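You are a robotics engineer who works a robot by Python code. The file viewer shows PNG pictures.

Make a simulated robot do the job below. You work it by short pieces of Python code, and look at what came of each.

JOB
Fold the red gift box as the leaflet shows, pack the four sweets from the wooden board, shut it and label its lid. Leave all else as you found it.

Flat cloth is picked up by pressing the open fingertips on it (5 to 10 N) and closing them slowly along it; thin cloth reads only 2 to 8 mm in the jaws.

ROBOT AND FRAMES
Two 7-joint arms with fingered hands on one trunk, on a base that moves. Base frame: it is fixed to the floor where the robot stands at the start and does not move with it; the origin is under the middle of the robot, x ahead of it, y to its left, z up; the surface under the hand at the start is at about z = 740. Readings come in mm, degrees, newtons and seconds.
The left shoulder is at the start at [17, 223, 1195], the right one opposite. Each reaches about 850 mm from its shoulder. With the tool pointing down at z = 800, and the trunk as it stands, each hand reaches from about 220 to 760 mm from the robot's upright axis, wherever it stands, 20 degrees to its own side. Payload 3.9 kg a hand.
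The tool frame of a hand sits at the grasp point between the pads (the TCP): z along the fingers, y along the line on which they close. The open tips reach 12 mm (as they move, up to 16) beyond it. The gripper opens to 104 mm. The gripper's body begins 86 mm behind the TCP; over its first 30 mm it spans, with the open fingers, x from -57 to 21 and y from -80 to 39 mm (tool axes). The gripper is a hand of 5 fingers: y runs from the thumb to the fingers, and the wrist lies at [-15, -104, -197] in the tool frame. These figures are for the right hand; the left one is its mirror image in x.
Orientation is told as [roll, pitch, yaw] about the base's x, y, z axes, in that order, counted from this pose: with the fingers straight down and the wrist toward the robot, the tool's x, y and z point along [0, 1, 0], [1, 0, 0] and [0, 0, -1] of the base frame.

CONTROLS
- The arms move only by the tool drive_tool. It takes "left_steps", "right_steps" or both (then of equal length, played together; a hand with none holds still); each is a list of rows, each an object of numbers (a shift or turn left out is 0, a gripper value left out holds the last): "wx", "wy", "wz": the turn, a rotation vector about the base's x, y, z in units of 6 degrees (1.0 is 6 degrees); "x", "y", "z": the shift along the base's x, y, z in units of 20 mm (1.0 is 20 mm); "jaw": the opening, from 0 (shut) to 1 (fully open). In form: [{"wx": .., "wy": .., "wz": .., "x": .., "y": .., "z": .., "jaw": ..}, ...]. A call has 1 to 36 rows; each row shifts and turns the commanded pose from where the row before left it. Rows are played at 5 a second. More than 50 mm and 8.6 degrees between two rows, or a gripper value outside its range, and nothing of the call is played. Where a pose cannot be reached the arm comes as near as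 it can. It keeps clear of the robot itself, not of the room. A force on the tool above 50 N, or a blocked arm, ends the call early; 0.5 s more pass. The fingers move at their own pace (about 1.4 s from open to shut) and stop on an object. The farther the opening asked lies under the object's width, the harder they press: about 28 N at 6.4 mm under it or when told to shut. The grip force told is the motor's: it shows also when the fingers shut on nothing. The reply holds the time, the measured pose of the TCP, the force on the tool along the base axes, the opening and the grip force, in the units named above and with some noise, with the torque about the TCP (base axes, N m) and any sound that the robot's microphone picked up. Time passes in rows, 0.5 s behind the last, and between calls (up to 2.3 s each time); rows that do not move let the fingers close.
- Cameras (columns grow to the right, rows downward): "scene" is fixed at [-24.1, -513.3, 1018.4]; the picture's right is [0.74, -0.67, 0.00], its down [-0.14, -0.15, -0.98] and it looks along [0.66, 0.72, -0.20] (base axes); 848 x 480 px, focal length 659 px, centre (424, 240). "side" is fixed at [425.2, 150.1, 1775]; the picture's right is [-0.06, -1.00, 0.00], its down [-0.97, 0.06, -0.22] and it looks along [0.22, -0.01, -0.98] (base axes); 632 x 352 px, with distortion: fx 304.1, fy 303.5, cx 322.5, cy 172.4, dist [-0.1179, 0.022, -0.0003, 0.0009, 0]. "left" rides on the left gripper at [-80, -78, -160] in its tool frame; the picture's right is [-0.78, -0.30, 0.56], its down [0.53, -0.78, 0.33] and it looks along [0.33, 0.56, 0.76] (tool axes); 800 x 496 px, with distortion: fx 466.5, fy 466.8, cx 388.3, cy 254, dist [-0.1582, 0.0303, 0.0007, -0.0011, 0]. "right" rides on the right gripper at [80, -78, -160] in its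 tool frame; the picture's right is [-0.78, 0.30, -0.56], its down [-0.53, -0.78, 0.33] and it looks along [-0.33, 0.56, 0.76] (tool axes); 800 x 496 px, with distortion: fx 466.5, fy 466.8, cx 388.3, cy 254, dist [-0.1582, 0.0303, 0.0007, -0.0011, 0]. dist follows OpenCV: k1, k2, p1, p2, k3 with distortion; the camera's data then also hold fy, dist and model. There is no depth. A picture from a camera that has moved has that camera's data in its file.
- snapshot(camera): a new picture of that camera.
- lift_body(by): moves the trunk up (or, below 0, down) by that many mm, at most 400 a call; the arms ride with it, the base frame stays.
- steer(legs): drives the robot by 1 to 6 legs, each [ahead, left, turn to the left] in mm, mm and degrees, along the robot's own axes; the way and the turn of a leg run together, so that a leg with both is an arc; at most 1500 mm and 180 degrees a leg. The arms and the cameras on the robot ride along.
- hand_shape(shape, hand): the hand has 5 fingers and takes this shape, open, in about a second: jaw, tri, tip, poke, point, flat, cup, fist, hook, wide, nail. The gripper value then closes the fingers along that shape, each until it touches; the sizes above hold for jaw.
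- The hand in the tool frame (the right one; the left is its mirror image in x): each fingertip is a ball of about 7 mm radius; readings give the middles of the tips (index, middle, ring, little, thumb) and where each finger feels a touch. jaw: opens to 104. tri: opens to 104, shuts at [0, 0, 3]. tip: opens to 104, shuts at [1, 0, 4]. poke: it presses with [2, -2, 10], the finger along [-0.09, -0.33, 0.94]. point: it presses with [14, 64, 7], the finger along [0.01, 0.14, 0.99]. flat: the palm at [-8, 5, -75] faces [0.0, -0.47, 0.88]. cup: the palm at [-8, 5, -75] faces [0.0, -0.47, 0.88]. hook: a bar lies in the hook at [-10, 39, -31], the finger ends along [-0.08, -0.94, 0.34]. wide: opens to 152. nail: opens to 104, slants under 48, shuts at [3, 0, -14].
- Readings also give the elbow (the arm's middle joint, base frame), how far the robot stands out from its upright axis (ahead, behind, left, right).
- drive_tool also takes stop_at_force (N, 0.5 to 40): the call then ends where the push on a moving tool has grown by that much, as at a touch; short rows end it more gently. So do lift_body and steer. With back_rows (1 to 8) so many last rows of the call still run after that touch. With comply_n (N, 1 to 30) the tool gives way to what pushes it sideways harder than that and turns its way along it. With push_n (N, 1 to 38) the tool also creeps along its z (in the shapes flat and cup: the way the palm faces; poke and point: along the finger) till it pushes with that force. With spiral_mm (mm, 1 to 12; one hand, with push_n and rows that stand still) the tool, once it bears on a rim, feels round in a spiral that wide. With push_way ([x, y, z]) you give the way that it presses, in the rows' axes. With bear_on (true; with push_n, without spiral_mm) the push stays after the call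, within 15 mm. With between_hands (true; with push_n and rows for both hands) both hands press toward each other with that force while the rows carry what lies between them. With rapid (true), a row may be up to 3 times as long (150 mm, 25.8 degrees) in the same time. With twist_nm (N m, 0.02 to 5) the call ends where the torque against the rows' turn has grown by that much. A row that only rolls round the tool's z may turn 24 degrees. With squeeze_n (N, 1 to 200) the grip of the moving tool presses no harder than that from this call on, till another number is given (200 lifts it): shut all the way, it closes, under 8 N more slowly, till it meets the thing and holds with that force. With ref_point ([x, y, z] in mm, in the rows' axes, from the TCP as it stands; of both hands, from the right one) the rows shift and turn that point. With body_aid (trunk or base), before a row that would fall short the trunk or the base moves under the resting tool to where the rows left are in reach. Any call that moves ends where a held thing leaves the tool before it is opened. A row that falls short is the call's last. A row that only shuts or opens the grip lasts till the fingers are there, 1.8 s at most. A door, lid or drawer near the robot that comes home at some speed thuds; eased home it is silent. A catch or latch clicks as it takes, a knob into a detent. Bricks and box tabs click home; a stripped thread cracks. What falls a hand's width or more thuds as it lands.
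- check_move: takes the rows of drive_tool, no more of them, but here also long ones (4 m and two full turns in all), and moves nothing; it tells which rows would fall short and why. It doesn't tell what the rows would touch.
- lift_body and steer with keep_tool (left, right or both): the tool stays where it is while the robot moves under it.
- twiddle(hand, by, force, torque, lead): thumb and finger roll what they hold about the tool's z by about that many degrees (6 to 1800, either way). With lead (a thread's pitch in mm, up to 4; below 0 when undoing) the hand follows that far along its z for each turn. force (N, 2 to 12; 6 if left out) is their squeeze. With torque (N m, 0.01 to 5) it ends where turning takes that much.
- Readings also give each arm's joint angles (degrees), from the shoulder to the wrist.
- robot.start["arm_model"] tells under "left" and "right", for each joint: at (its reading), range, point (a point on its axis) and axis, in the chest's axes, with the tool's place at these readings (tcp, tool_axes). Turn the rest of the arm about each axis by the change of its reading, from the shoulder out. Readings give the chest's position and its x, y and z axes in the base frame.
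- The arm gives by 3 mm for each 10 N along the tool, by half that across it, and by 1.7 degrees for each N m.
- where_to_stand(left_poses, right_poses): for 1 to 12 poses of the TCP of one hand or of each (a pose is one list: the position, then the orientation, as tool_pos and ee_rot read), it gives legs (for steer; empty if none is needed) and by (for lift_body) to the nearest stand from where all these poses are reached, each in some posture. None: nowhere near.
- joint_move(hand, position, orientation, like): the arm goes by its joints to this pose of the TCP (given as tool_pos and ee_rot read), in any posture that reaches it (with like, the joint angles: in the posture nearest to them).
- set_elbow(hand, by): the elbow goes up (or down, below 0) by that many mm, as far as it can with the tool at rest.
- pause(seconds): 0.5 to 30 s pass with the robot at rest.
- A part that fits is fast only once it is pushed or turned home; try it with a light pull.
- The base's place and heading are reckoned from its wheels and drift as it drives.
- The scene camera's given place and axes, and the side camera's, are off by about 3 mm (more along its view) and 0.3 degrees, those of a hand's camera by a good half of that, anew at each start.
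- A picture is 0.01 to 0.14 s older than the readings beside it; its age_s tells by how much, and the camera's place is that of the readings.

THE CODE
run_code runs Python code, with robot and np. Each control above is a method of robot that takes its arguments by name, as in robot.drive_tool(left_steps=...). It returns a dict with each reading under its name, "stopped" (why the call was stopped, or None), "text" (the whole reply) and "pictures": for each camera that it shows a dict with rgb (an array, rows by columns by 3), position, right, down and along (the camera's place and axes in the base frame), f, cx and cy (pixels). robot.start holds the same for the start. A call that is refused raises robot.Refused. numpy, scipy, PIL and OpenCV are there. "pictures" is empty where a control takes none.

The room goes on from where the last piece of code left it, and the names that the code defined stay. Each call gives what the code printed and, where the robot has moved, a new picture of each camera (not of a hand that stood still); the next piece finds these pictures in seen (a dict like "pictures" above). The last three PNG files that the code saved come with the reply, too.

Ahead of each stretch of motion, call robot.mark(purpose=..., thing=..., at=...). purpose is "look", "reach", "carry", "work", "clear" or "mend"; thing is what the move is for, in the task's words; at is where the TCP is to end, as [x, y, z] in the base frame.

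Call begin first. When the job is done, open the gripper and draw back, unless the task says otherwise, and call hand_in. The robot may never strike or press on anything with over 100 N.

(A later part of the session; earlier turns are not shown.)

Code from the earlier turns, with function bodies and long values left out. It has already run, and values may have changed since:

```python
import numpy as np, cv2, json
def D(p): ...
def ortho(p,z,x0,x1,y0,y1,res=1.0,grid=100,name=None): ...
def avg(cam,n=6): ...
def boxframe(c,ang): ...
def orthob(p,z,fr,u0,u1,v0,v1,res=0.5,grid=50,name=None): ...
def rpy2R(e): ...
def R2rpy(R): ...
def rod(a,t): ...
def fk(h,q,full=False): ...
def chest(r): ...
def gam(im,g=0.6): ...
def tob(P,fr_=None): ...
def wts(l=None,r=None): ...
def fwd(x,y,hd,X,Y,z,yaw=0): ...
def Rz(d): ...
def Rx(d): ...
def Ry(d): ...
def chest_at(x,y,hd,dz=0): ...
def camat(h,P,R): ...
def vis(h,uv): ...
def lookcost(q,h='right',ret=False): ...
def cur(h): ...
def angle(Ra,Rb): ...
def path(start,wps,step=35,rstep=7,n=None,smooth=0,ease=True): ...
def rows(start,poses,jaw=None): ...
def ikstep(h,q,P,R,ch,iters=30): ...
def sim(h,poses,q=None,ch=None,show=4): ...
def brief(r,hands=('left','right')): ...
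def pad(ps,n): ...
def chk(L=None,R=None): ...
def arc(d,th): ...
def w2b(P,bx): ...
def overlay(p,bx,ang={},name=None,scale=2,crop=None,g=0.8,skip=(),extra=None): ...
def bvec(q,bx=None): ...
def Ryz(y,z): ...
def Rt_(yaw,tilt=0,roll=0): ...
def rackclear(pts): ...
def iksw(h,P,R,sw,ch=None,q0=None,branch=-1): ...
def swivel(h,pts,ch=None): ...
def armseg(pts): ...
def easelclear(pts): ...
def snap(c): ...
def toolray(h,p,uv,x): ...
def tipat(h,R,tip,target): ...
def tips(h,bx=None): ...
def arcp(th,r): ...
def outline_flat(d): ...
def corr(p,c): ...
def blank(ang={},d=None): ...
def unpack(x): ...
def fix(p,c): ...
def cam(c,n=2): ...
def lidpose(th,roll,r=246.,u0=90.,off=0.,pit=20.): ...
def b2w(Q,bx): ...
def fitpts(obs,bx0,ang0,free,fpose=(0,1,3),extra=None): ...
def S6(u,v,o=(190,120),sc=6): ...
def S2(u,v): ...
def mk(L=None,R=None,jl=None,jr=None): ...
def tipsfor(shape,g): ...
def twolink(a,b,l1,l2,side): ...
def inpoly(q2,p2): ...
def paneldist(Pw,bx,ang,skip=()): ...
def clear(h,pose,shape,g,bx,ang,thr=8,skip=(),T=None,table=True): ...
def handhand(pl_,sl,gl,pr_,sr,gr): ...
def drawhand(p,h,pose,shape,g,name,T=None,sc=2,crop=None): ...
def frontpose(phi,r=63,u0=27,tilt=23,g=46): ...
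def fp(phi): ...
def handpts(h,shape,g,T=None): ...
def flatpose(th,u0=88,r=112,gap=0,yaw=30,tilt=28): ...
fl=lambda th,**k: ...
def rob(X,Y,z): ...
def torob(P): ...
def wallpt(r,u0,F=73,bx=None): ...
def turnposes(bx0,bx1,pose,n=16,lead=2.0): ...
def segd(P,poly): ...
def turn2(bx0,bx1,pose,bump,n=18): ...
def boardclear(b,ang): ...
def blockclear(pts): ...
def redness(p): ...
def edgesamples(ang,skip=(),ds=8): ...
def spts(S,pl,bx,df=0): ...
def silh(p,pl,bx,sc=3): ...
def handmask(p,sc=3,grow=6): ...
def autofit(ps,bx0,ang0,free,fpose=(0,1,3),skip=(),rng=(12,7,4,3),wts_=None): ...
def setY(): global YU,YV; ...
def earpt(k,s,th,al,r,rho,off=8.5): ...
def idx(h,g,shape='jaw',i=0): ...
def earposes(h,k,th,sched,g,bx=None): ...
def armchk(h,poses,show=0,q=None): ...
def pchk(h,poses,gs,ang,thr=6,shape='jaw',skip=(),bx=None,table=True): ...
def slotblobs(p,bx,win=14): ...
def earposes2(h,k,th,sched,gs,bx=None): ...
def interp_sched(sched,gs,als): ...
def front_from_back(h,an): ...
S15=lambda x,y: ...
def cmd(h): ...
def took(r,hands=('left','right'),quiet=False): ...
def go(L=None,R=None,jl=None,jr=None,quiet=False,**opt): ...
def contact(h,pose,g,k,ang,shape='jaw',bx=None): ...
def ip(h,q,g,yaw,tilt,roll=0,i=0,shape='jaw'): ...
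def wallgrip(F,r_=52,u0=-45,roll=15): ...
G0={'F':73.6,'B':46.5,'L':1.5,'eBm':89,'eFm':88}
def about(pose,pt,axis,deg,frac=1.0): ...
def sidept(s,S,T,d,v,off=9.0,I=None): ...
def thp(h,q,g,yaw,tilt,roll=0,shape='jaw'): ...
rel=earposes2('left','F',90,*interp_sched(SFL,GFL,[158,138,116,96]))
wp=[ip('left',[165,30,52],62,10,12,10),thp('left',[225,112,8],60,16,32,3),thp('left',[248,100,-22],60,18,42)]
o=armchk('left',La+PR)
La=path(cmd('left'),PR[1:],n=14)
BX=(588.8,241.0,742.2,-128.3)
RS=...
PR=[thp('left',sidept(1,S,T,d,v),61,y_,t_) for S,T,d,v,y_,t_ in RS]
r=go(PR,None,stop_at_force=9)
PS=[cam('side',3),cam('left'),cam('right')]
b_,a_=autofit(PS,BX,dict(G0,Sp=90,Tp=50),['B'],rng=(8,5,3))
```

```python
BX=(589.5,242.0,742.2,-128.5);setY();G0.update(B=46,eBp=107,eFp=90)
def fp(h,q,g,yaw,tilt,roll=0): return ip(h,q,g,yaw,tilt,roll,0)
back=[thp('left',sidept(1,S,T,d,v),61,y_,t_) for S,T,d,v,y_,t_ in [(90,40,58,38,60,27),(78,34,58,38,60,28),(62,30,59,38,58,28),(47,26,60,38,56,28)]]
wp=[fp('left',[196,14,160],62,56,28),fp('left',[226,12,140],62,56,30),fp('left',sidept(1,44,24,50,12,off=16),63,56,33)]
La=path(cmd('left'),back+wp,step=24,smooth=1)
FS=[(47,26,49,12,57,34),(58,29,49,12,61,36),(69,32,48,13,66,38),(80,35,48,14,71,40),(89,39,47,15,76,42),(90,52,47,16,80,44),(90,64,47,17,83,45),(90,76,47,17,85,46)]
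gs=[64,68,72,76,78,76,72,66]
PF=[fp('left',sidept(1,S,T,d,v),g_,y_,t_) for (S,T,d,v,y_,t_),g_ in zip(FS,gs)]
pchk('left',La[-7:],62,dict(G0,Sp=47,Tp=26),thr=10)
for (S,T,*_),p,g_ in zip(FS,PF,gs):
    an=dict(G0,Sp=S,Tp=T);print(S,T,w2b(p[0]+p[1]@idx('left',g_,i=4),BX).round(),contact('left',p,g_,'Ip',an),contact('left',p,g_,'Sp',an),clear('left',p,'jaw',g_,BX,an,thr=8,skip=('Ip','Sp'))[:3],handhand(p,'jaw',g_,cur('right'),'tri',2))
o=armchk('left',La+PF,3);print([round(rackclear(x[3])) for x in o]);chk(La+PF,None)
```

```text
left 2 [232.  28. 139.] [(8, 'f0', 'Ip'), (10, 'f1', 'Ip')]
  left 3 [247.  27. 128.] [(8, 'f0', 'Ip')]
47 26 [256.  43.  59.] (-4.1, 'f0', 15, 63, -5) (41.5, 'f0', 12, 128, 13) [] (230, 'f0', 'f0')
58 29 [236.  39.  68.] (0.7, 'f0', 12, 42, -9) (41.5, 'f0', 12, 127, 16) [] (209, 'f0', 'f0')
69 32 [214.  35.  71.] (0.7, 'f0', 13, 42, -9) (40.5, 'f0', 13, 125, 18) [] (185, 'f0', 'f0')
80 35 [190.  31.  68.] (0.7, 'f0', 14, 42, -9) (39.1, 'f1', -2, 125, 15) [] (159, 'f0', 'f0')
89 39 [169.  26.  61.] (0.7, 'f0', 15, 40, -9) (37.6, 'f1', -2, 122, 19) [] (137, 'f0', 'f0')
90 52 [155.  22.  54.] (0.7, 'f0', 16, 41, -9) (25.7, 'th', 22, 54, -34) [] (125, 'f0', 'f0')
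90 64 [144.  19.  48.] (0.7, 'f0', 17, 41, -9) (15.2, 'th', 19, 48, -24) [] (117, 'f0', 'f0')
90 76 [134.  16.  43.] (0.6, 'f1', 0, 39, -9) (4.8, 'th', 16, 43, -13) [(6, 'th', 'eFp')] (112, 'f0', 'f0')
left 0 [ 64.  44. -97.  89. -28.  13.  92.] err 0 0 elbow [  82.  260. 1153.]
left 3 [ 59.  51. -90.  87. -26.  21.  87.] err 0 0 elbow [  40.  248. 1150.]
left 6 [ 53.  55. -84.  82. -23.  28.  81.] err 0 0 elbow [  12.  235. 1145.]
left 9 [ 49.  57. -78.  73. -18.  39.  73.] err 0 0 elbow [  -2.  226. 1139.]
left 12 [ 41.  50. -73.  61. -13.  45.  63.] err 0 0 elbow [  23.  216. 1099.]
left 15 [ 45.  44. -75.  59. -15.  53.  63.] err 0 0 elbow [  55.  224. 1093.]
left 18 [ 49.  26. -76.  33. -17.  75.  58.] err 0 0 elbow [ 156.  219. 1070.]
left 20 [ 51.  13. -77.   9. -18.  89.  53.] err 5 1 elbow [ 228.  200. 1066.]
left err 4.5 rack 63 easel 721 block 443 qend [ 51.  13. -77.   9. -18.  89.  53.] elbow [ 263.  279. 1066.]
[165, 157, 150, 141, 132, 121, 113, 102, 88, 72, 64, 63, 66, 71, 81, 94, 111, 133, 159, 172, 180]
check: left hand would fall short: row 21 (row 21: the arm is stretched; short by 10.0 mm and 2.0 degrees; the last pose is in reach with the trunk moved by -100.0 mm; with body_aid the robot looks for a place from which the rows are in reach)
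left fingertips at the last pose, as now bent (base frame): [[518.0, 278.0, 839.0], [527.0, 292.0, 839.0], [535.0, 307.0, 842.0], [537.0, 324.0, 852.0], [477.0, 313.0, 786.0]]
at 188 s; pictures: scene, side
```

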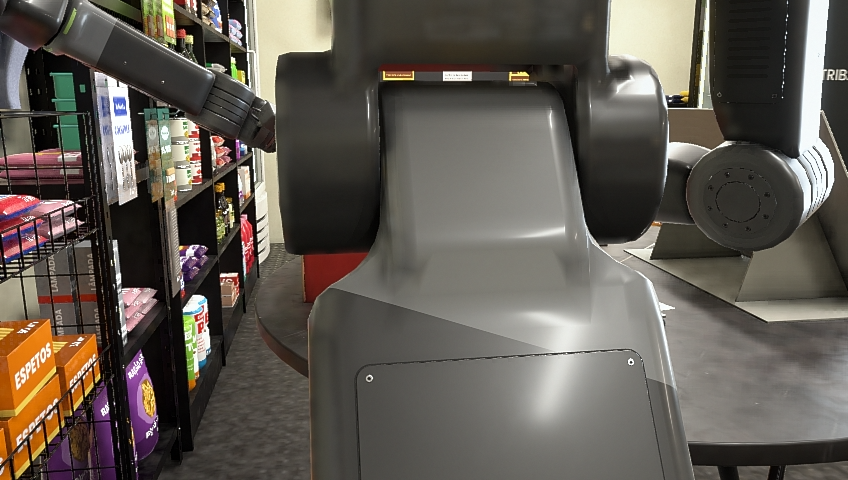

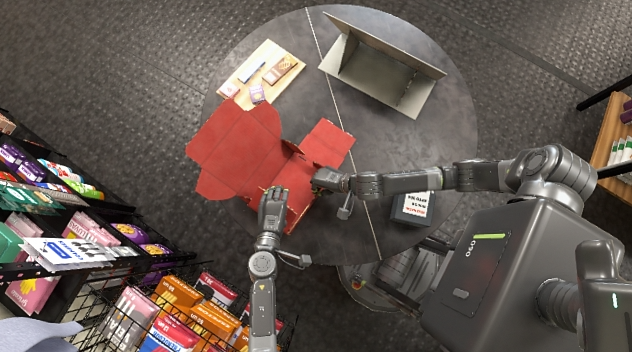

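```python
back=[thp('left',sidept(1,S,T,d,v),61,y_,t_) for S,T,d,v,y_,t_ in [(90,40,58,40,57,27),(78,34,58,46,50,28),(62,30,59,54,43,29),(47,26,60,60,38,30)]]
wp=[fp('left',[205,26,158],62,34,31),fp('left',[232,26,135],62,33,33),fp('left',sidept(1,44,24,48,26,off=17),63,33,36)]
La=path(cmd('left'),back+wp,step=24,smooth=1)
FS=[(47,26,47,26,35,37),(58,29,47,26,40,37),(69,32,47,27,46,37),(80,35,47,28,52,37),(89,39,47,29,58,37),(90,52,47,30,63,37),(90,64,47,31,67,37),(90,76,47,32,70,37)]
gs=[64,66,68,70,70,68,66,62]
PF=[fp('left',sidept(1,S,T,d,v),g_,y_,t_) for (S,T,d,v,y_,t_),g_ in zip(FS,gs)]
pchk('left',La[-8:],62,dict(G0,Sp=47,Tp=26),thr=10)
for (S,T,*_),p,g_ in zip(FS,PF,gs):
    an=dict(G0,Sp=S,Tp=T);print(S,T,w2b(p[0]+p[1]@idx('left',g_,i=4),BX).round(),contact('left',p,g_,'Ip',an),contact('left',p,g_,'Sp',an),clear('left',p,'jaw',g_,BX,an,thr=8,skip=('Ip','Sp'))[:3],handhand(p,'jaw',g_,cur('right'),'tri',2))
o=armchk('left',La+PF,3);print([round(rackclear(x[3])) for x in o]);chk(La+PF,None)
```

```text
left 0 [169.  34. 141.] [(-9, 'th', 'Ip')]
  left 1 [190.  39. 137.] [(7, 'th', 'Ip')]
  left 2 [211.  45. 138.] [(8, 'f1', 'Ip')]
  left 3 [231.  50. 135.] [(6, 'f0', 'Ip')]
  left 7 [235.  51.  74.] [(9, 'f0', 'Ip')]
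47 26 [239.  74.  54.] (-5.6, 'f0', 40, 81, -5) (39.6, 'f0', 26, 126, 13) [] (227, 'f0', 'f0')
58 29 [221.  72.  66.] (0.7, 'f0', 26, 41, -9) (39.6, 'f0', 26, 125, 15) [] (207, 'f0', 'f0')
69 32 [201.  69.  73.] (0.7, 'f0', 27, 40, -9) (39.6, 'f0', 27, 125, 17) [] (183, 'f0', 'f0')
80 35 [180.  65.  75.] (0.7, 'f0', 28, 40, -9) (37.2, 'th', 65, 84, -46) [] (157, 'f0', 'f0')
89 39 [161.  60.  72.] (0.7, 'f0', 29, 40, -9) (30.6, 'th', 60, 73, -39) [] (135, 'f0', 'f0')
90 52 [151.  55.  67.] (0.7, 'f0', 30, 41, -9) (21.8, 'th', 55, 67, -30) [] (122, 'f0', 'f0')
90 64 [144.  51.  61.] (0.7, 'f0', 31, 41, -9) (15.1, 'th', 51, 61, -24) [] (115, 'f0', 'f0')
90 76 [137.  47.  55.] (0.7, 'f0', 32, 40, -9) (8.0, 'th', 47, 55, -17) [] (109, 'f0', 'f0')
left 0 [ 64.  44. -98.  90. -28.   9.  93.] err 0 0 elbow [  80.  260. 1154.]
left 3 [ 56.  54. -91.  98. -27.   2.  92.] err 0 0 elbow [  20.  241. 1150.]
left 6 [ 37.  60. -71.  98. -29.   2.  88.] err 0 0 elbow [ -29.  203. 1125.]
left 9 [ 16.  59. -47.  94. -29.  10.  81.] err 0 0 elbow [ -59.  161. 1097.]
left 12 [  8.  48. -35.  85. -29.  17.  70.] err 0 0 elbow [ -34.  125. 1040.]
left 15 [ 19.  49. -47.  85. -33.  24.  75.] err 0 0 elbow [ -16.  158. 1055.]
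left 18 [ 31.  41. -55.  74. -38.  40.  76.] err 0 0 elbow [  42.  186. 1050.]
left 20 [ 34.  36. -57.  64. -39.  50.  73.] err 0 0 elbow [  75.  192. 1045.]
left err 0.0 rack 82 easel 718 block 452 qend [ 34.  36. -57.  64. -39.  50.  73.] elbow [ 173.  402. 1045.]
[165, 158, 151, 139, 128, 117, 107, 101, 92, 82, 83, 93, 101, 105, 103, 100, 103, 106, 112, 116, 122]
check: every row is in reach
left fingertips at the last pose, as now bent (base frame): [[509.0, 265.0, 840.0], [515.0, 281.0, 840.0], [519.0, 298.0, 844.0], [518.0, 314.0, 855.0], [454.0, 291.0, 796.0]]
at 188 s; pictures: scene, side
```

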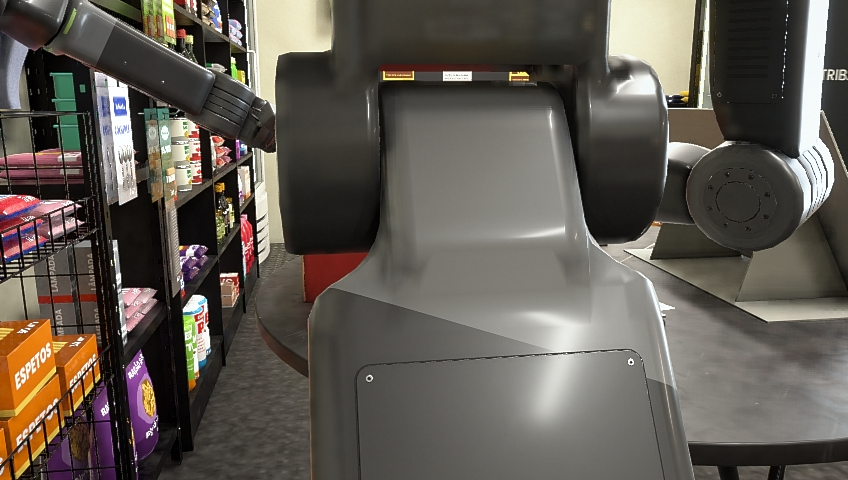

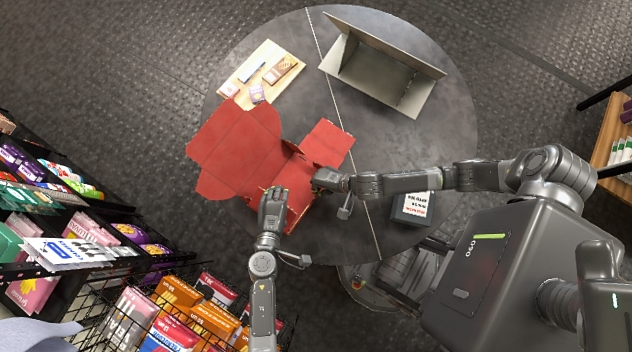

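```python
back=[thp('left',sidept(1,S,T,d,v),61,y_,t_) for S,T,d,v,y_,t_ in [(90,40,58,40,55,27),(78,34,58,48,46,28),(62,30,59,56,37,29),(47,26,60,62,30,30)]]
wp=[fp('left',[208,24,158],62,26,31),fp('left',[228,26,138],62,26,34),fp('left',sidept(1,44,24,50,26,off=17),63,28,38)]
La=path(cmd('left'),back+wp,step=24,smooth=1)
FS[0]=(47,26,47,26,31,38);FS[1]=(58,29,47,26,37,38)
PF=[fp('left',sidept(1,S,T,d,v),g_,y_,t_) for (S,T,d,v,y_,t_),g_ in zip(FS,gs)]
pchk('left',La[-6:],62,dict(G0,Sp=47,Tp=26),thr=6)
o=armchk('left',La+PF);print([round(rackclear(x[3])) for x in o])
if min(rackclear(x[3]) for x in o)>=88:
    robot.mark(purpose='reach',thing='left inner wall of the red gift box',at=La[-1][0].round().tolist())
    r=go(La,None)
    PS=[cam('side',3),cam('left'),cam('right')]
    b_,a_=autofit(PS,BX,dict(G0,Sp=47,Tp=26,eBp=90),['B','Sp','Tp'],rng=(12,8,5,3));print(tips('left',b_),r['left_elbow'])
    overlay(PS[1],b_,a_,'a.png',scale=1.5);overlay(PS[2],b_,a_,'b.png',scale=1.5);
```

```text
left err 0.0 rack 99 easel 716 block 449 qend [ 25.  29. -35.  64. -61.  59.  82.] elbow [ 149.  371. 1009.]
[165, 160, 153, 143, 133, 125, 117, 111, 107, 99, 111, 124, 132, 134, 130, 124, 128, 135, 139, 145, 151]
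t 191.0 stopped None
  left [374.3, 347.3, 815.2] [-0.4, -38.1, 23.9] F [-2.5, 2.0, 3.1] gap 60.5 gf 0.1 q [-2.0, 35.0, -15.0, 87.0, -63.0, 22.0, 92.0]
  > left_touch: [-, -, [23.8, 41.5, 8.1], -, -]
  > right_still pressing with: 23
  > right_touch: [[9.3, -1.2, 4.9], [-8.8, -1.0, 2.4], -, -, [0.7, -3.3, 1.7]]
  > left joints allow a turn about the tool's z of: [240.0, -220.0]
  > stops so far: 1
pose [ 591.5  240.6  742.2 -128.2    0.     0. ] {'B': 44.1, 'Sp': 53.1, 'Tp': -398.5} sd [ 0.3  0.2  0.1  0.1  0.8 10.2] n [254, 144, 64] med 0.74
[[216.2  24.5  92.3]
 [230.8  17.3  93.2]
 [248.   10.   96.6]
 [263.1   9.1 106.7]
 [249.5  76.2  46.5]] [-11.4, 65.0, 992.6]
at 191 s; pictures: scene, left, side, a.png, b.png
```

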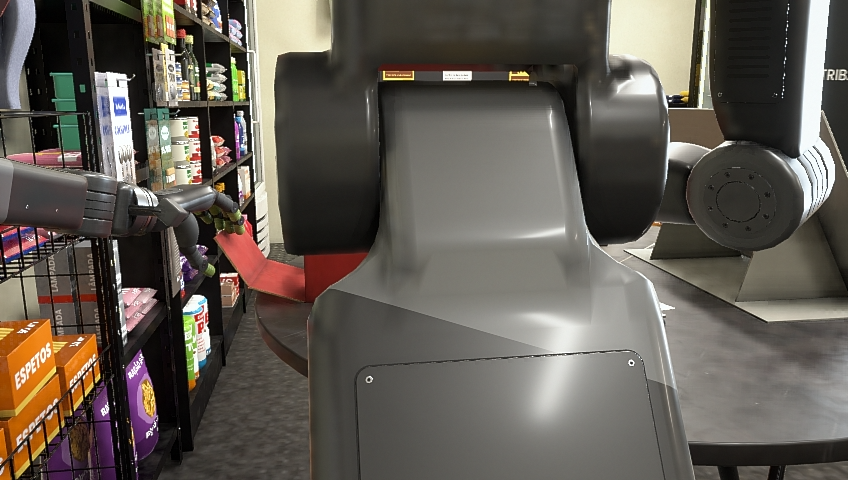

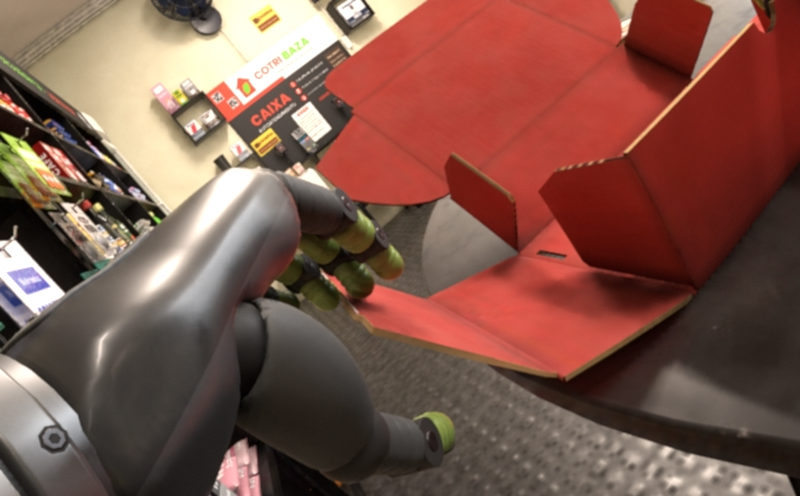

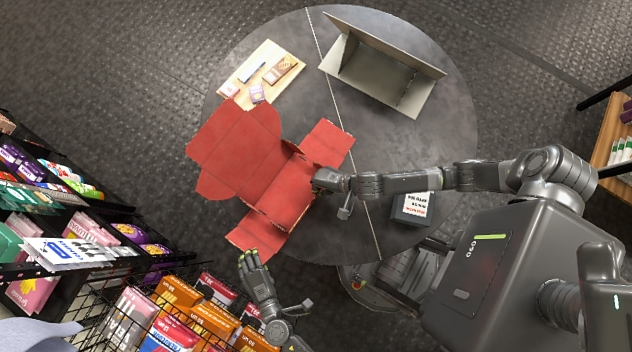

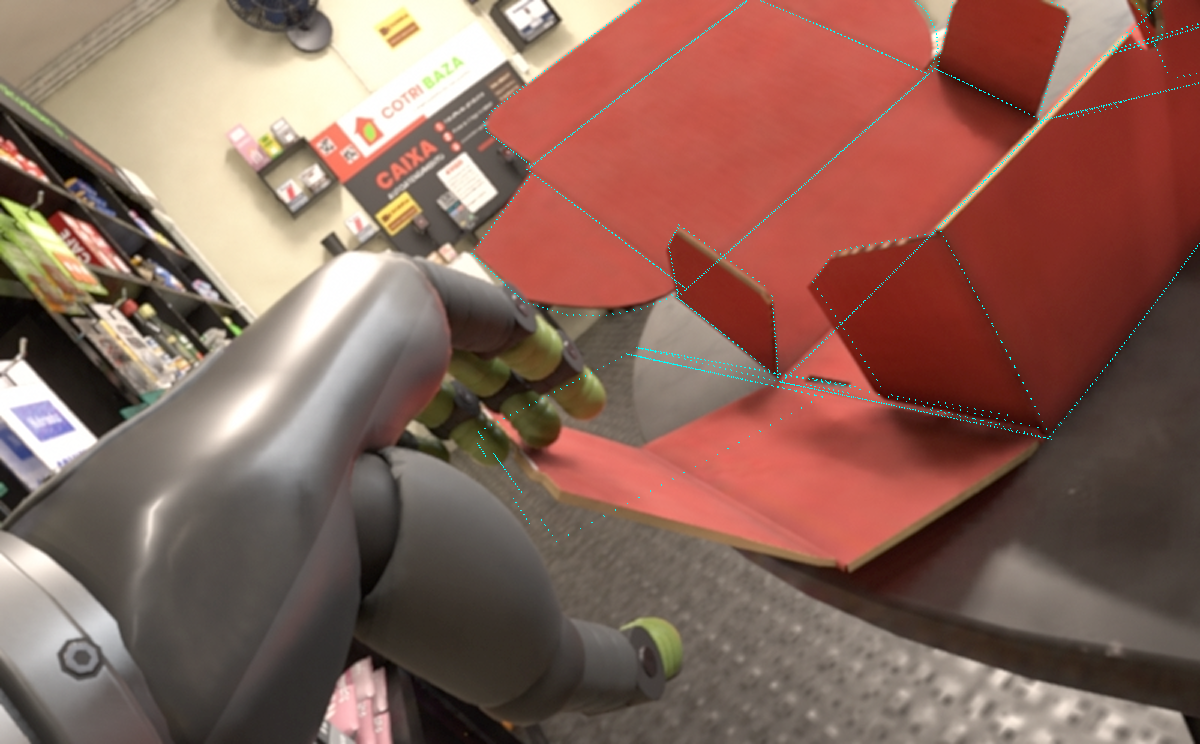

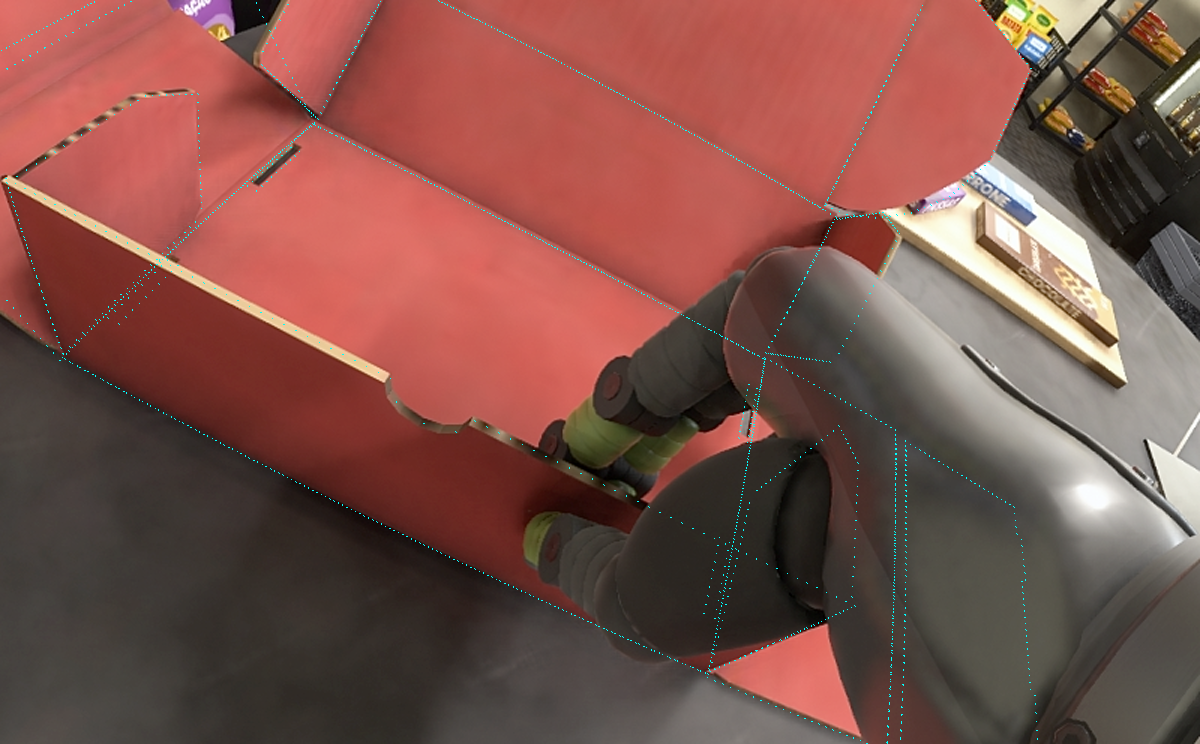

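```python
BX=(590.5,241.0,742.2,-128.3);setY()
obs=[(PS[1],'Sp',2,S15(846,568)),(PS[1],'Ip',2,S15(556,497)),(PS[1],'Sp',3,S15(645,445)),(PS[1],'Sp',1,S15(1035,447))]
b_,a_=fitpts(obs,BX,dict(G0,Sp=22,Tp=28,eBp=90),['Sp','Tp'],fpose=())
wp=[fp('left',[214,30,116],61,27,38),fp('left',[220,70,126],61,24,38),fp('left',[228,118,112],61,22,40),fp('left',[228,126,70],61,20,42)]
La=path(cmd('left'),wp,step=26,smooth=1)
pchk('left',La,61,dict(a_,Sp=30),thr=6);o=armchk('left',La,2);print([round(rackclear(x[3])) for x in o]);chk(La,None)
if min(rackclear(x[3]) for x in o)>=95:
    robot.mark(purpose='mend',thing='left inner wall of the red gift box',at=La[-1][0].round().tolist())
    r=go(La,None)
    PS=[cam('side',3),cam('left'),cam('right')]
    overlay(PS[1],BX,dict(a_,Sp=a_['Sp']+8),'a.png',scale=1.5);
```

```text
pose [ 590.5  241.   742.2 -128.3    0.     0. ] {'Sp': 17.8, 'Tp': 39.3} res [ 1.1  3.6  4.2 10.3]
  left 0 [235.  56.  86.] [(-8, 'f0', 'Ip'), (3, 'f1', 'Ip')]
  left 1 [236.  70.  97.] [(-6, 'f0', 'Ip'), (3, 'f1', 'Ip')]
  left 2 [238.  90. 102.] [(-4, 'f0', 'Ip')]
  left 3 [241. 111. 100.] [(4, 'f0', 'Ip')]
left 0 [ -3.  37. -16.  90. -64.  18.  95.] err 0 0 elbow [ -26.   66. 1002.]
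left 2 [-11.  42. -15. 100. -65.  11.  99.] err 0 0 elbow [ -61.   50. 1019.]
left 4 [-22.  34.  -4. 103. -63.  16.  89.] err 0 0 elbow [ -65.  -13. 1006.]
left 6 [-24.  23.   3.  98. -60.  25.  77.] err 0 0 elbow [-32. -63. 983.]
left 7 [-24.  20.   5.  95. -59.  28.  73.] err 0 0 elbow [-18. -72. 976.]
left err 0.0 rack 132 easel 802 block 428 qend [-24.  20.   5.  95. -59.  28.  73.] elbow [-100.  334.  976.]
[132, 133, 139, 145, 148, 152, 156, 159]
check: every row is in reach
left fingertips at the last pose, as now bent (base frame): [[334.0, 284.0, 810.0], [326.0, 298.0, 811.0], [315.0, 313.0, 814.0], [301.0, 321.0, 824.0], [282.0, 258.0, 760.0]]
t 193.0 stopped None
  left [306.1, 272.4, 788.4] [-0.5, -42.1, 31.9] F [0.3, 0.7, 0.1] gap 60.5 gf 0.0 q [-24.0, 21.0, 4.0, 95.0, -57.0, 27.0, 72.0]
  > right_still pressing with: 23
  > right_touch: [[9.7, -1.6, 4.0], [-7.9, -1.0, 1.8], -, -, [1.4, -4.3, 2.0]]
  > left joints allow a turn about the tool's z of: [220.0, -120.0]
  > stops so far: 1
at 193 s; pictures: scene, left, side, a.png
```

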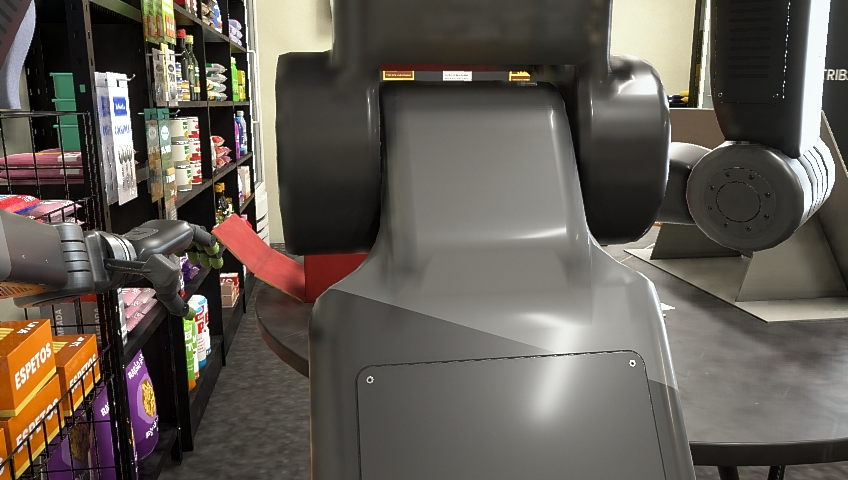

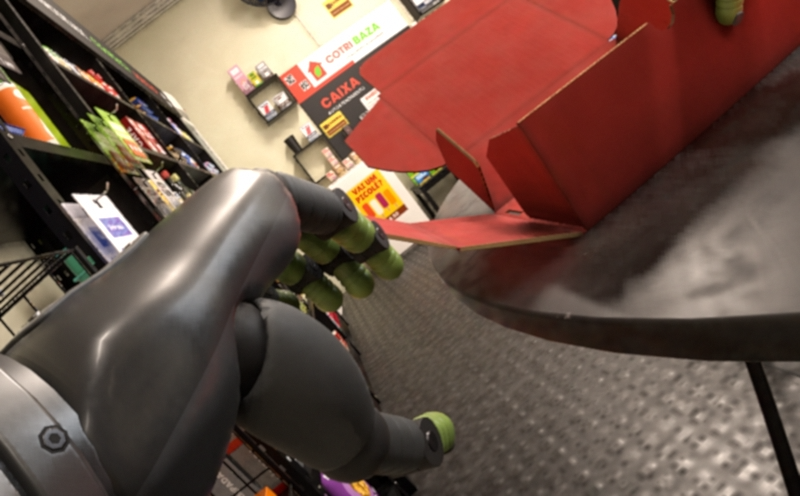

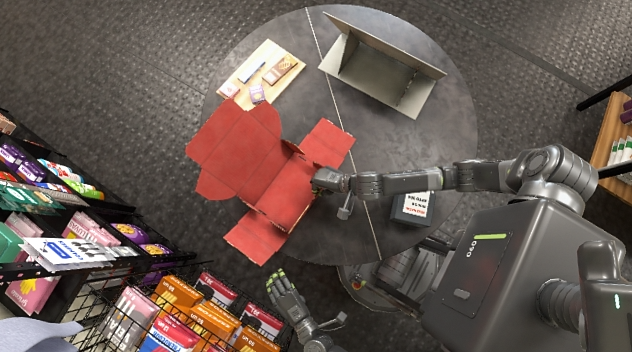

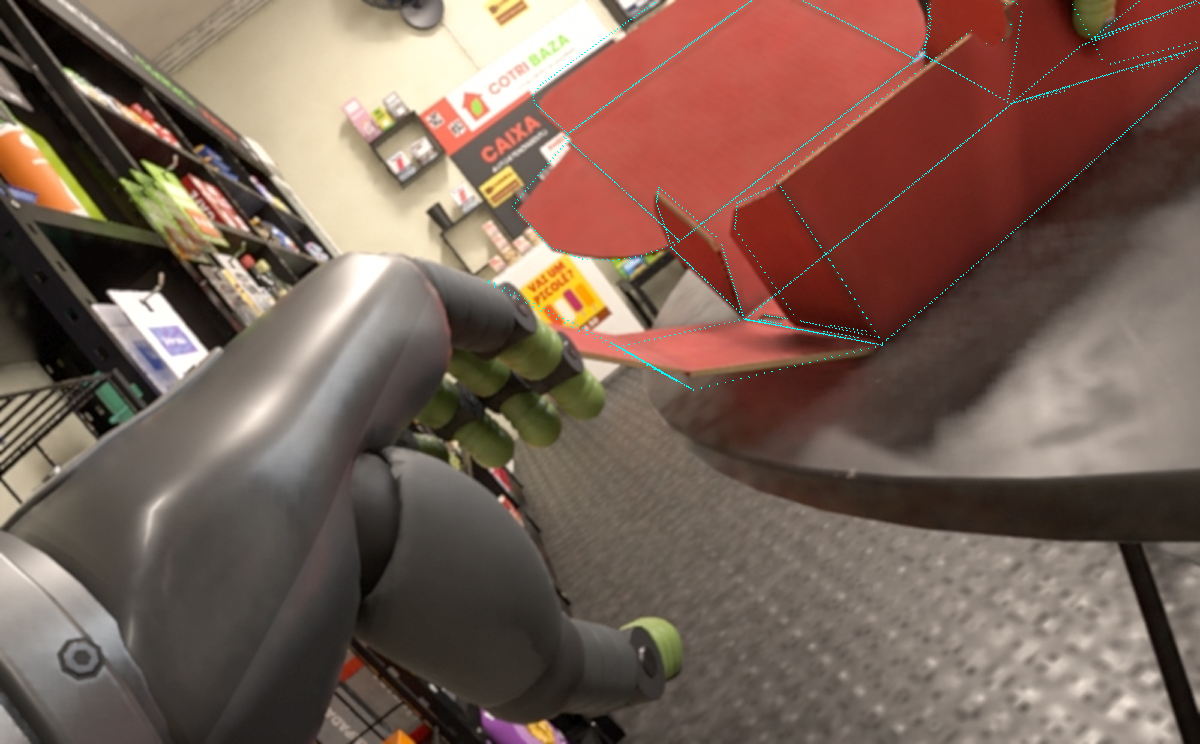

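```python
obs=[(PS[1],'Sp',2,S15(688,373)),(PS[1],'Sp',3,S15(610,335)),(PS[1],'Ip',(76,45),S15(590,356))]
b_,a_=autofit(PS,BX,dict(G0,Sp=30,Tp=20,eBp=90,B=44),['Sp','Tp'],rng=(8,5,3))
def touchpose(h,s,S,T,d,v,g,yaw,tilt,an,gapmm=0,i=0,roll=0):
    nm='p' if s>0 else 'm';an=dict(an,**{'S'+nm:S,'T'+nm:T});o,e,t,n=blank(an)[1]['I'+nm];P,Rr,N=handpts(h,'jaw',g)
    for off in np.arange(60,5,-0.5):
        p=ip(h,sidept(s,S,T,d,v,off),g,yaw,tilt,roll,i)
        if (paneldist(p[0]+P@p[1].T,BX,an)['I'+nm]-Rr-1).min()<=gapmm: break
    return p,off
G0.update(B=44,eBp=90)
FS=[(30,20,47,52,22,42),(40,23,47,52,25,41),(50,26,47,51,30,40),(60,29,47,50,36,39),(70,32,47,49,43,38),(80,35,47,48,50,37),(89,39,47,47,57,37),(90,52,47,46,63,37),(90,64,47,46,68,37),(90,76,47,46,72,37)]
gs=[62,62,64,66,68,70,70,68,66,61];PF=[]
for (S,T,d,v,y_,t_),g_ in zip(FS,gs):
    p,off=touchpose('left',1,S,T,d,v,g_,y_,t_,G0);PF.append(p);an=dict(G0,Sp=S,Tp=T)
    print(S,T,off,w2b(p[0]+p[1]@idx('left',g_),BX).round(),w2b(p[0]+p[1]@idx('left',g_,i=4),BX).round(),contact('left',p,g_,'Ip',an),clear('left',p,'jaw',g_,BX,an,thr=12,skip=('Ip',))[:3])
p0,off=touchpose('left',1,30,20,47,52,62,22,42,G0,gapmm=6)
La=path(cmd('left'),[(p0[0]+bvec([0,45,2]),p0[1]),p0],step=22,smooth=1);pchk('left',La,61,dict(G0,Sp=30,Tp=20),thr=7)
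o=armchk('left',La+PF,3);print([round(rackclear(x[3])) for x in o]);chk(La+PF,None)
```

```text
pose [ 589.5  241.9  742.2 -128.8    0.     0. ] {'Sp': 31.4, 'Tp': 13.5} sd [0.3 0.2 0.1 0.3 1.4] n [264, 169, 66] med 0.77
30 20 31.0 [244.  52.  56.] [271. 103.   5.] (-0.2, 'f0', 70, 73, -10) []
40 23 22.5 [223.  52.  83.] [253. 102.  33.] (-0.2, 'f0', 69, 78, -10) []
50 26 12.0 [195.  51. 104.] [230. 101.  54.] (-0.4, 'f0', 57, 61, -9) []
60 29 8.0 [169.  50. 116.] [211.  98.  66.] (-0.3, 'f0', 50, 40, -8) []
70 32 8.0 [146.  49. 123.] [195.  93.  73.] (-0.3, 'f0', 49, 40, -8) []
80 35 8.0 [122.  48. 125.] [178.  87.  74.] (-0.3, 'f0', 48, 40, -8) []
89 39 8.0 [ 99.  47. 122.] [160.  79.  72.] (-0.3, 'f0', 47, 40, -8) []
90 52 8.0 [ 88.  46. 115.] [150.  71.  66.] (-0.3, 'f0', 46, 40, -8) []
90 64 8.0 [ 82.  46. 108.] [144.  65.  60.] (-0.3, 'f0', 46, 41, -8) []
90 76 8.0 [77. 46. 99.] [137.  59.  54.] (-0.3, 'f0', 46, 41, -8) [(7, 'th', 'Sp'), (8, 'th', 'eFp')]
  left 4 [265.  78.  29.] [(6, 'f0', 'Ip')]
left 0 [-21.  21.   4.  91. -56.  29.  71.] err 0 0 elbow [-15. -57. 975.]
left 3 [-10.  22.   1.  80. -57.  32.  71.] err 0 0 elbow [ 11.  -8. 965.]
left 6 [ -9.  28.  -5.  87. -60.  26.  81.] err 0 0 elbow [ -6.  14. 976.]
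left 9 [  2.  38. -21.  91. -66.  30.  95.] err 0 0 elbow [ -14.   82. 1004.]
left 12 [ 17.  33. -29.  76. -65.  50.  89.] err 0 0 elbow [  48.  127. 1003.]
left 14 [ 24.  28. -32.  64. -64.  61.  82.] err 0 0 elbow [  87.  146. 1006.]
left err 0.1 rack 127 easel 795 block 434 qend [ 24.  28. -32.  64. -64.  61.  82.] elbow [ 140.  366. 1006.]
[148, 134, 127, 127, 128, 132, 142, 148, 145, 141, 141, 143, 147, 149, 156]
check: every row is in reach
left fingertips at the last pose, as now bent (base frame): [[500.0, 253.0, 841.0], [507.0, 269.0, 841.0], [510.0, 285.0, 844.0], [511.0, 301.0, 855.0], [445.0, 280.0, 796.0]]
at 193 s; pictures: scene, side
```

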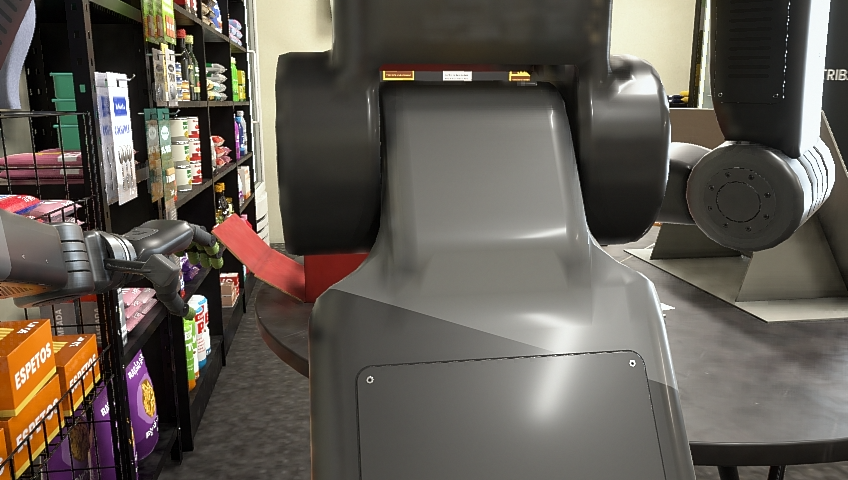

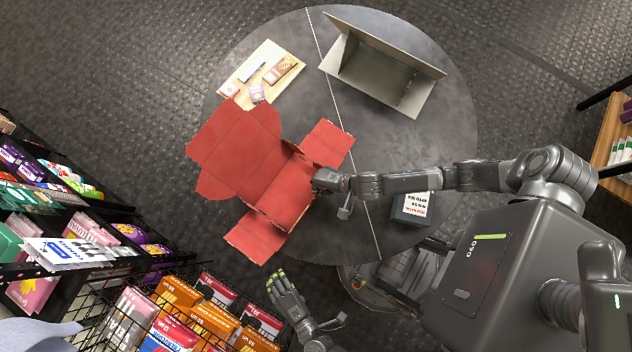

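```python
BX=(589.8,241.6,742.2,-128.6);setY()
FS=[(31,15,47,50,22,42),(40,20,47,50,25,41),(50,24,47,49,30,40),(60,28,47,48,36,39),(70,32,47,47,43,38),(80,35,47,45,50,37),(89,39,47,44,57,37),(90,52,47,43,63,37),(90,64,47,42,68,37),(90,76,47,42,72,37)]
PF=[touchpose('left',1,S,T,d,v,g_,y_,t_,G0)[0] for (S,T,d,v,y_,t_),g_ in zip(FS,gs)]
p0,off=touchpose('left',1,31,13,47,50,62,22,42,G0,gapmm=5)
La=path(cmd('left'),[(p0[0]+bvec([0,50,3]),p0[1]),p0],step=24,smooth=1);pchk('left',La,61,dict(G0,Sp=31,Tp=13),thr=4)
Lb=path(p0,PF[:7],n=11);o=armchk('left',La+Lb)
robot.mark(purpose='work',thing='left side wall of the red gift box',at=PF[-1][0].round().tolist())
r=go(La+Lb,None,jl=[None]*(len(La)+4)+[69/104]*7)
PS=[cam('side',3),cam('left'),cam('right')];print(tips('left'))
overlay(PS[1],BX,dict(G0,Sp=88,Tp=40,eBp=100),'a.png',scale=1.5);overlay(PS[2],BX,dict(G0,Sp=88,Tp=40,eBp=100),'b.png',scale=1.5);
```

```text
left err 0.0 rack 122 easel 801 block 435 qend [ 13.  34. -27.  82. -66.  44.  93.] elbow [  84.  399. 1003.]
t 196.7 stopped None
  left [449.3, 280.1, 841.7] [0.1, -37.1, -5.8] F [-0.7, 0.8, 0.6] gap 67.8 gf 0.1 q [12.0, 34.0, -26.0, 83.0, -67.0, 44.0, 93.0]
  > left_touch: [[-10.1, 44.2, 11.8], -, -, -, -]
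  > right_still pressing with: 23
  > right_touch: [[8.6, -0.9, 3.9], [-7.9, -1.3, 2.7], -, -, [1.1, -3.4, 1.6]]
  > left joints allow a turn about the tool's z of: [240.0, -30.0]
  > stops so far: 1
[[101.1  44.3 121.2]
 [109.9  29.4 120.6]
 [119.8  16.6 124.4]
 [134.1   6.7 136. ]
 [160.6  75.   71.6]]
at 197 s; pictures: scene, left, side, a.png, b.png
```

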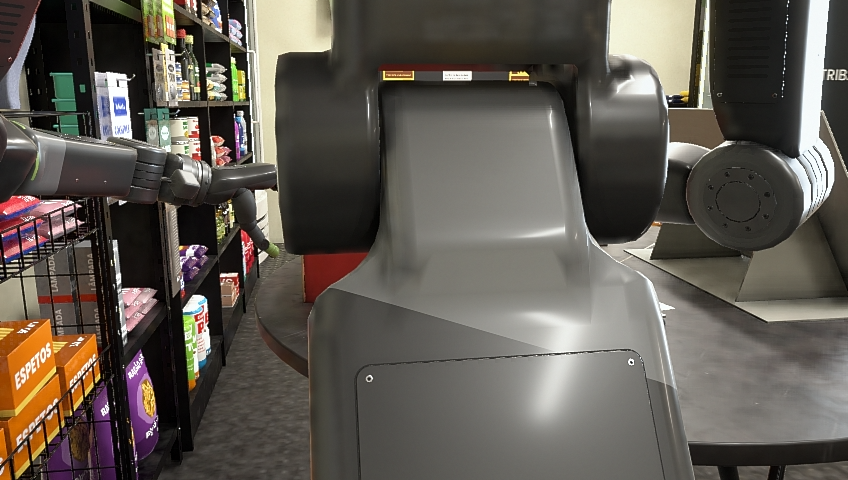

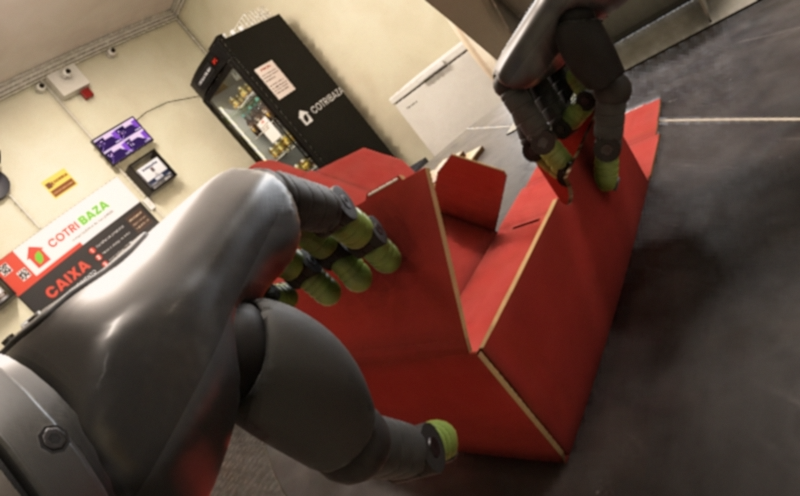

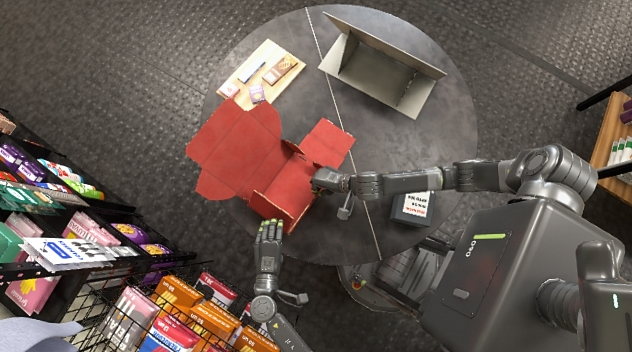

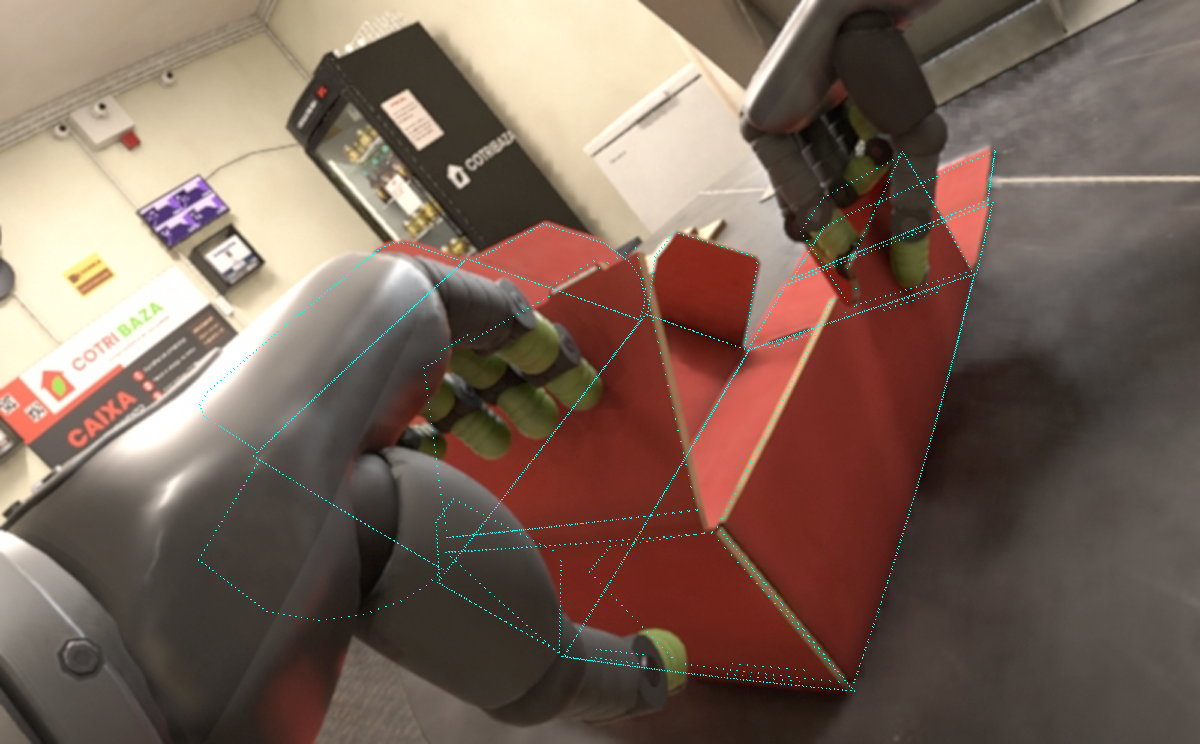

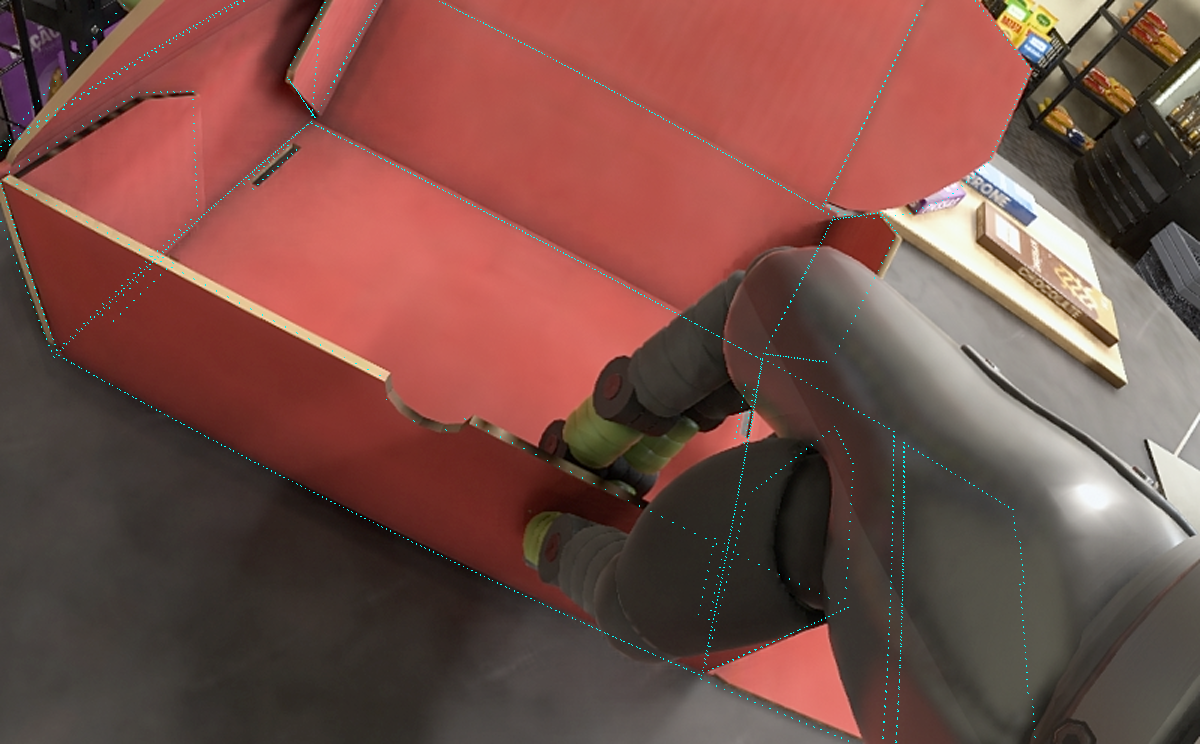

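```python
FS=[(90,47,47,43,61,37),(90,56,47,43,65,38),(90,65,47,42,69,39),(90,72,47,42,72,39),(90,77,47,42,74,39)];gs=[68,66,63,59,56]
PF=[touchpose('left',1,S,T,d,v,g_,y_,t_,G0)[0] for (S,T,d,v,y_,t_),g_ in zip(FS,gs)]
print(clear('left',PF[-1],'jaw',56,BX,dict(G0,Sp=90,Tp=77),thr=8));armchk('left',PF)
robot.mark(purpose='work',thing='left inner wall of the red gift box',at=PF[-1][0].round().tolist())
r=go(PF,None,jl=[(g_+1)/104 for g_ in gs],stop_at_force=10);print(r['right_wrist_force'])
PS=[cam('side',3),cam('left'),cam('right')];print(tips('left'))
b_,a_=autofit(PS,BX,dict(G0,Sp=90,Tp=77,eBp=122),['B'],rng=(8,5,3))
overlay(PS[1],b_,a_,'a.png',scale=1.5);overlay(PS[2],b_,a_,'b.png',scale=1.5);
```

```text
[(0, 'f0', 'Ip'), (0, 'f1', 'Ip'), (2, 'th', 'Sp'), (3, 'th', 'eFp'), (5, 'f2', 'Ip')]
left err 0.0 rack 146 easel 798 block 453 qend [ 26.  26. -31.  59. -63.  66.  79.] elbow [ 154.  356. 1004.]
t 198.7 stopped None
  left [478.4, 272.7, 821.5] [0.2, -39.1, -22.6] F [-1.1, 2.2, 2.8] gap 56.7 gf 0.0 q [26.0, 26.0, -31.0, 60.0, -63.0, 65.0, 80.0]
  > left_touch: [[-10.8, 36.6, 11.0], [7.5, 35.1, 11.8], -, -, -]
  > right_still pressing with: 23
  > right_touch: [[8.9, -1.0, 4.5], [-8.4, -0.7, 2.0], -, -, [0.8, -3.9, 2.2]]
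  > left joints allow a turn about the tool's z of: [250.0, -50.0]
  > stops so far: 1
[1.3, -1.8, 22.2]
[[ 75.8  42.5  98.1]
 [ 80.8  26.8  99. ]
 [ 86.8  11.  103.1]
 [ 97.8  -1.5 113.6]
 [132.3  52.8  53.7]]
pose [ 590.1  242.   742.2 -128.3    0.     0. ] {'B': 50.9} sd [0.2 0.2 0.1 0.3] n [267, 111, 89] med 0.49
at 199 s; pictures: scene, left, side, a.png, b.png
```

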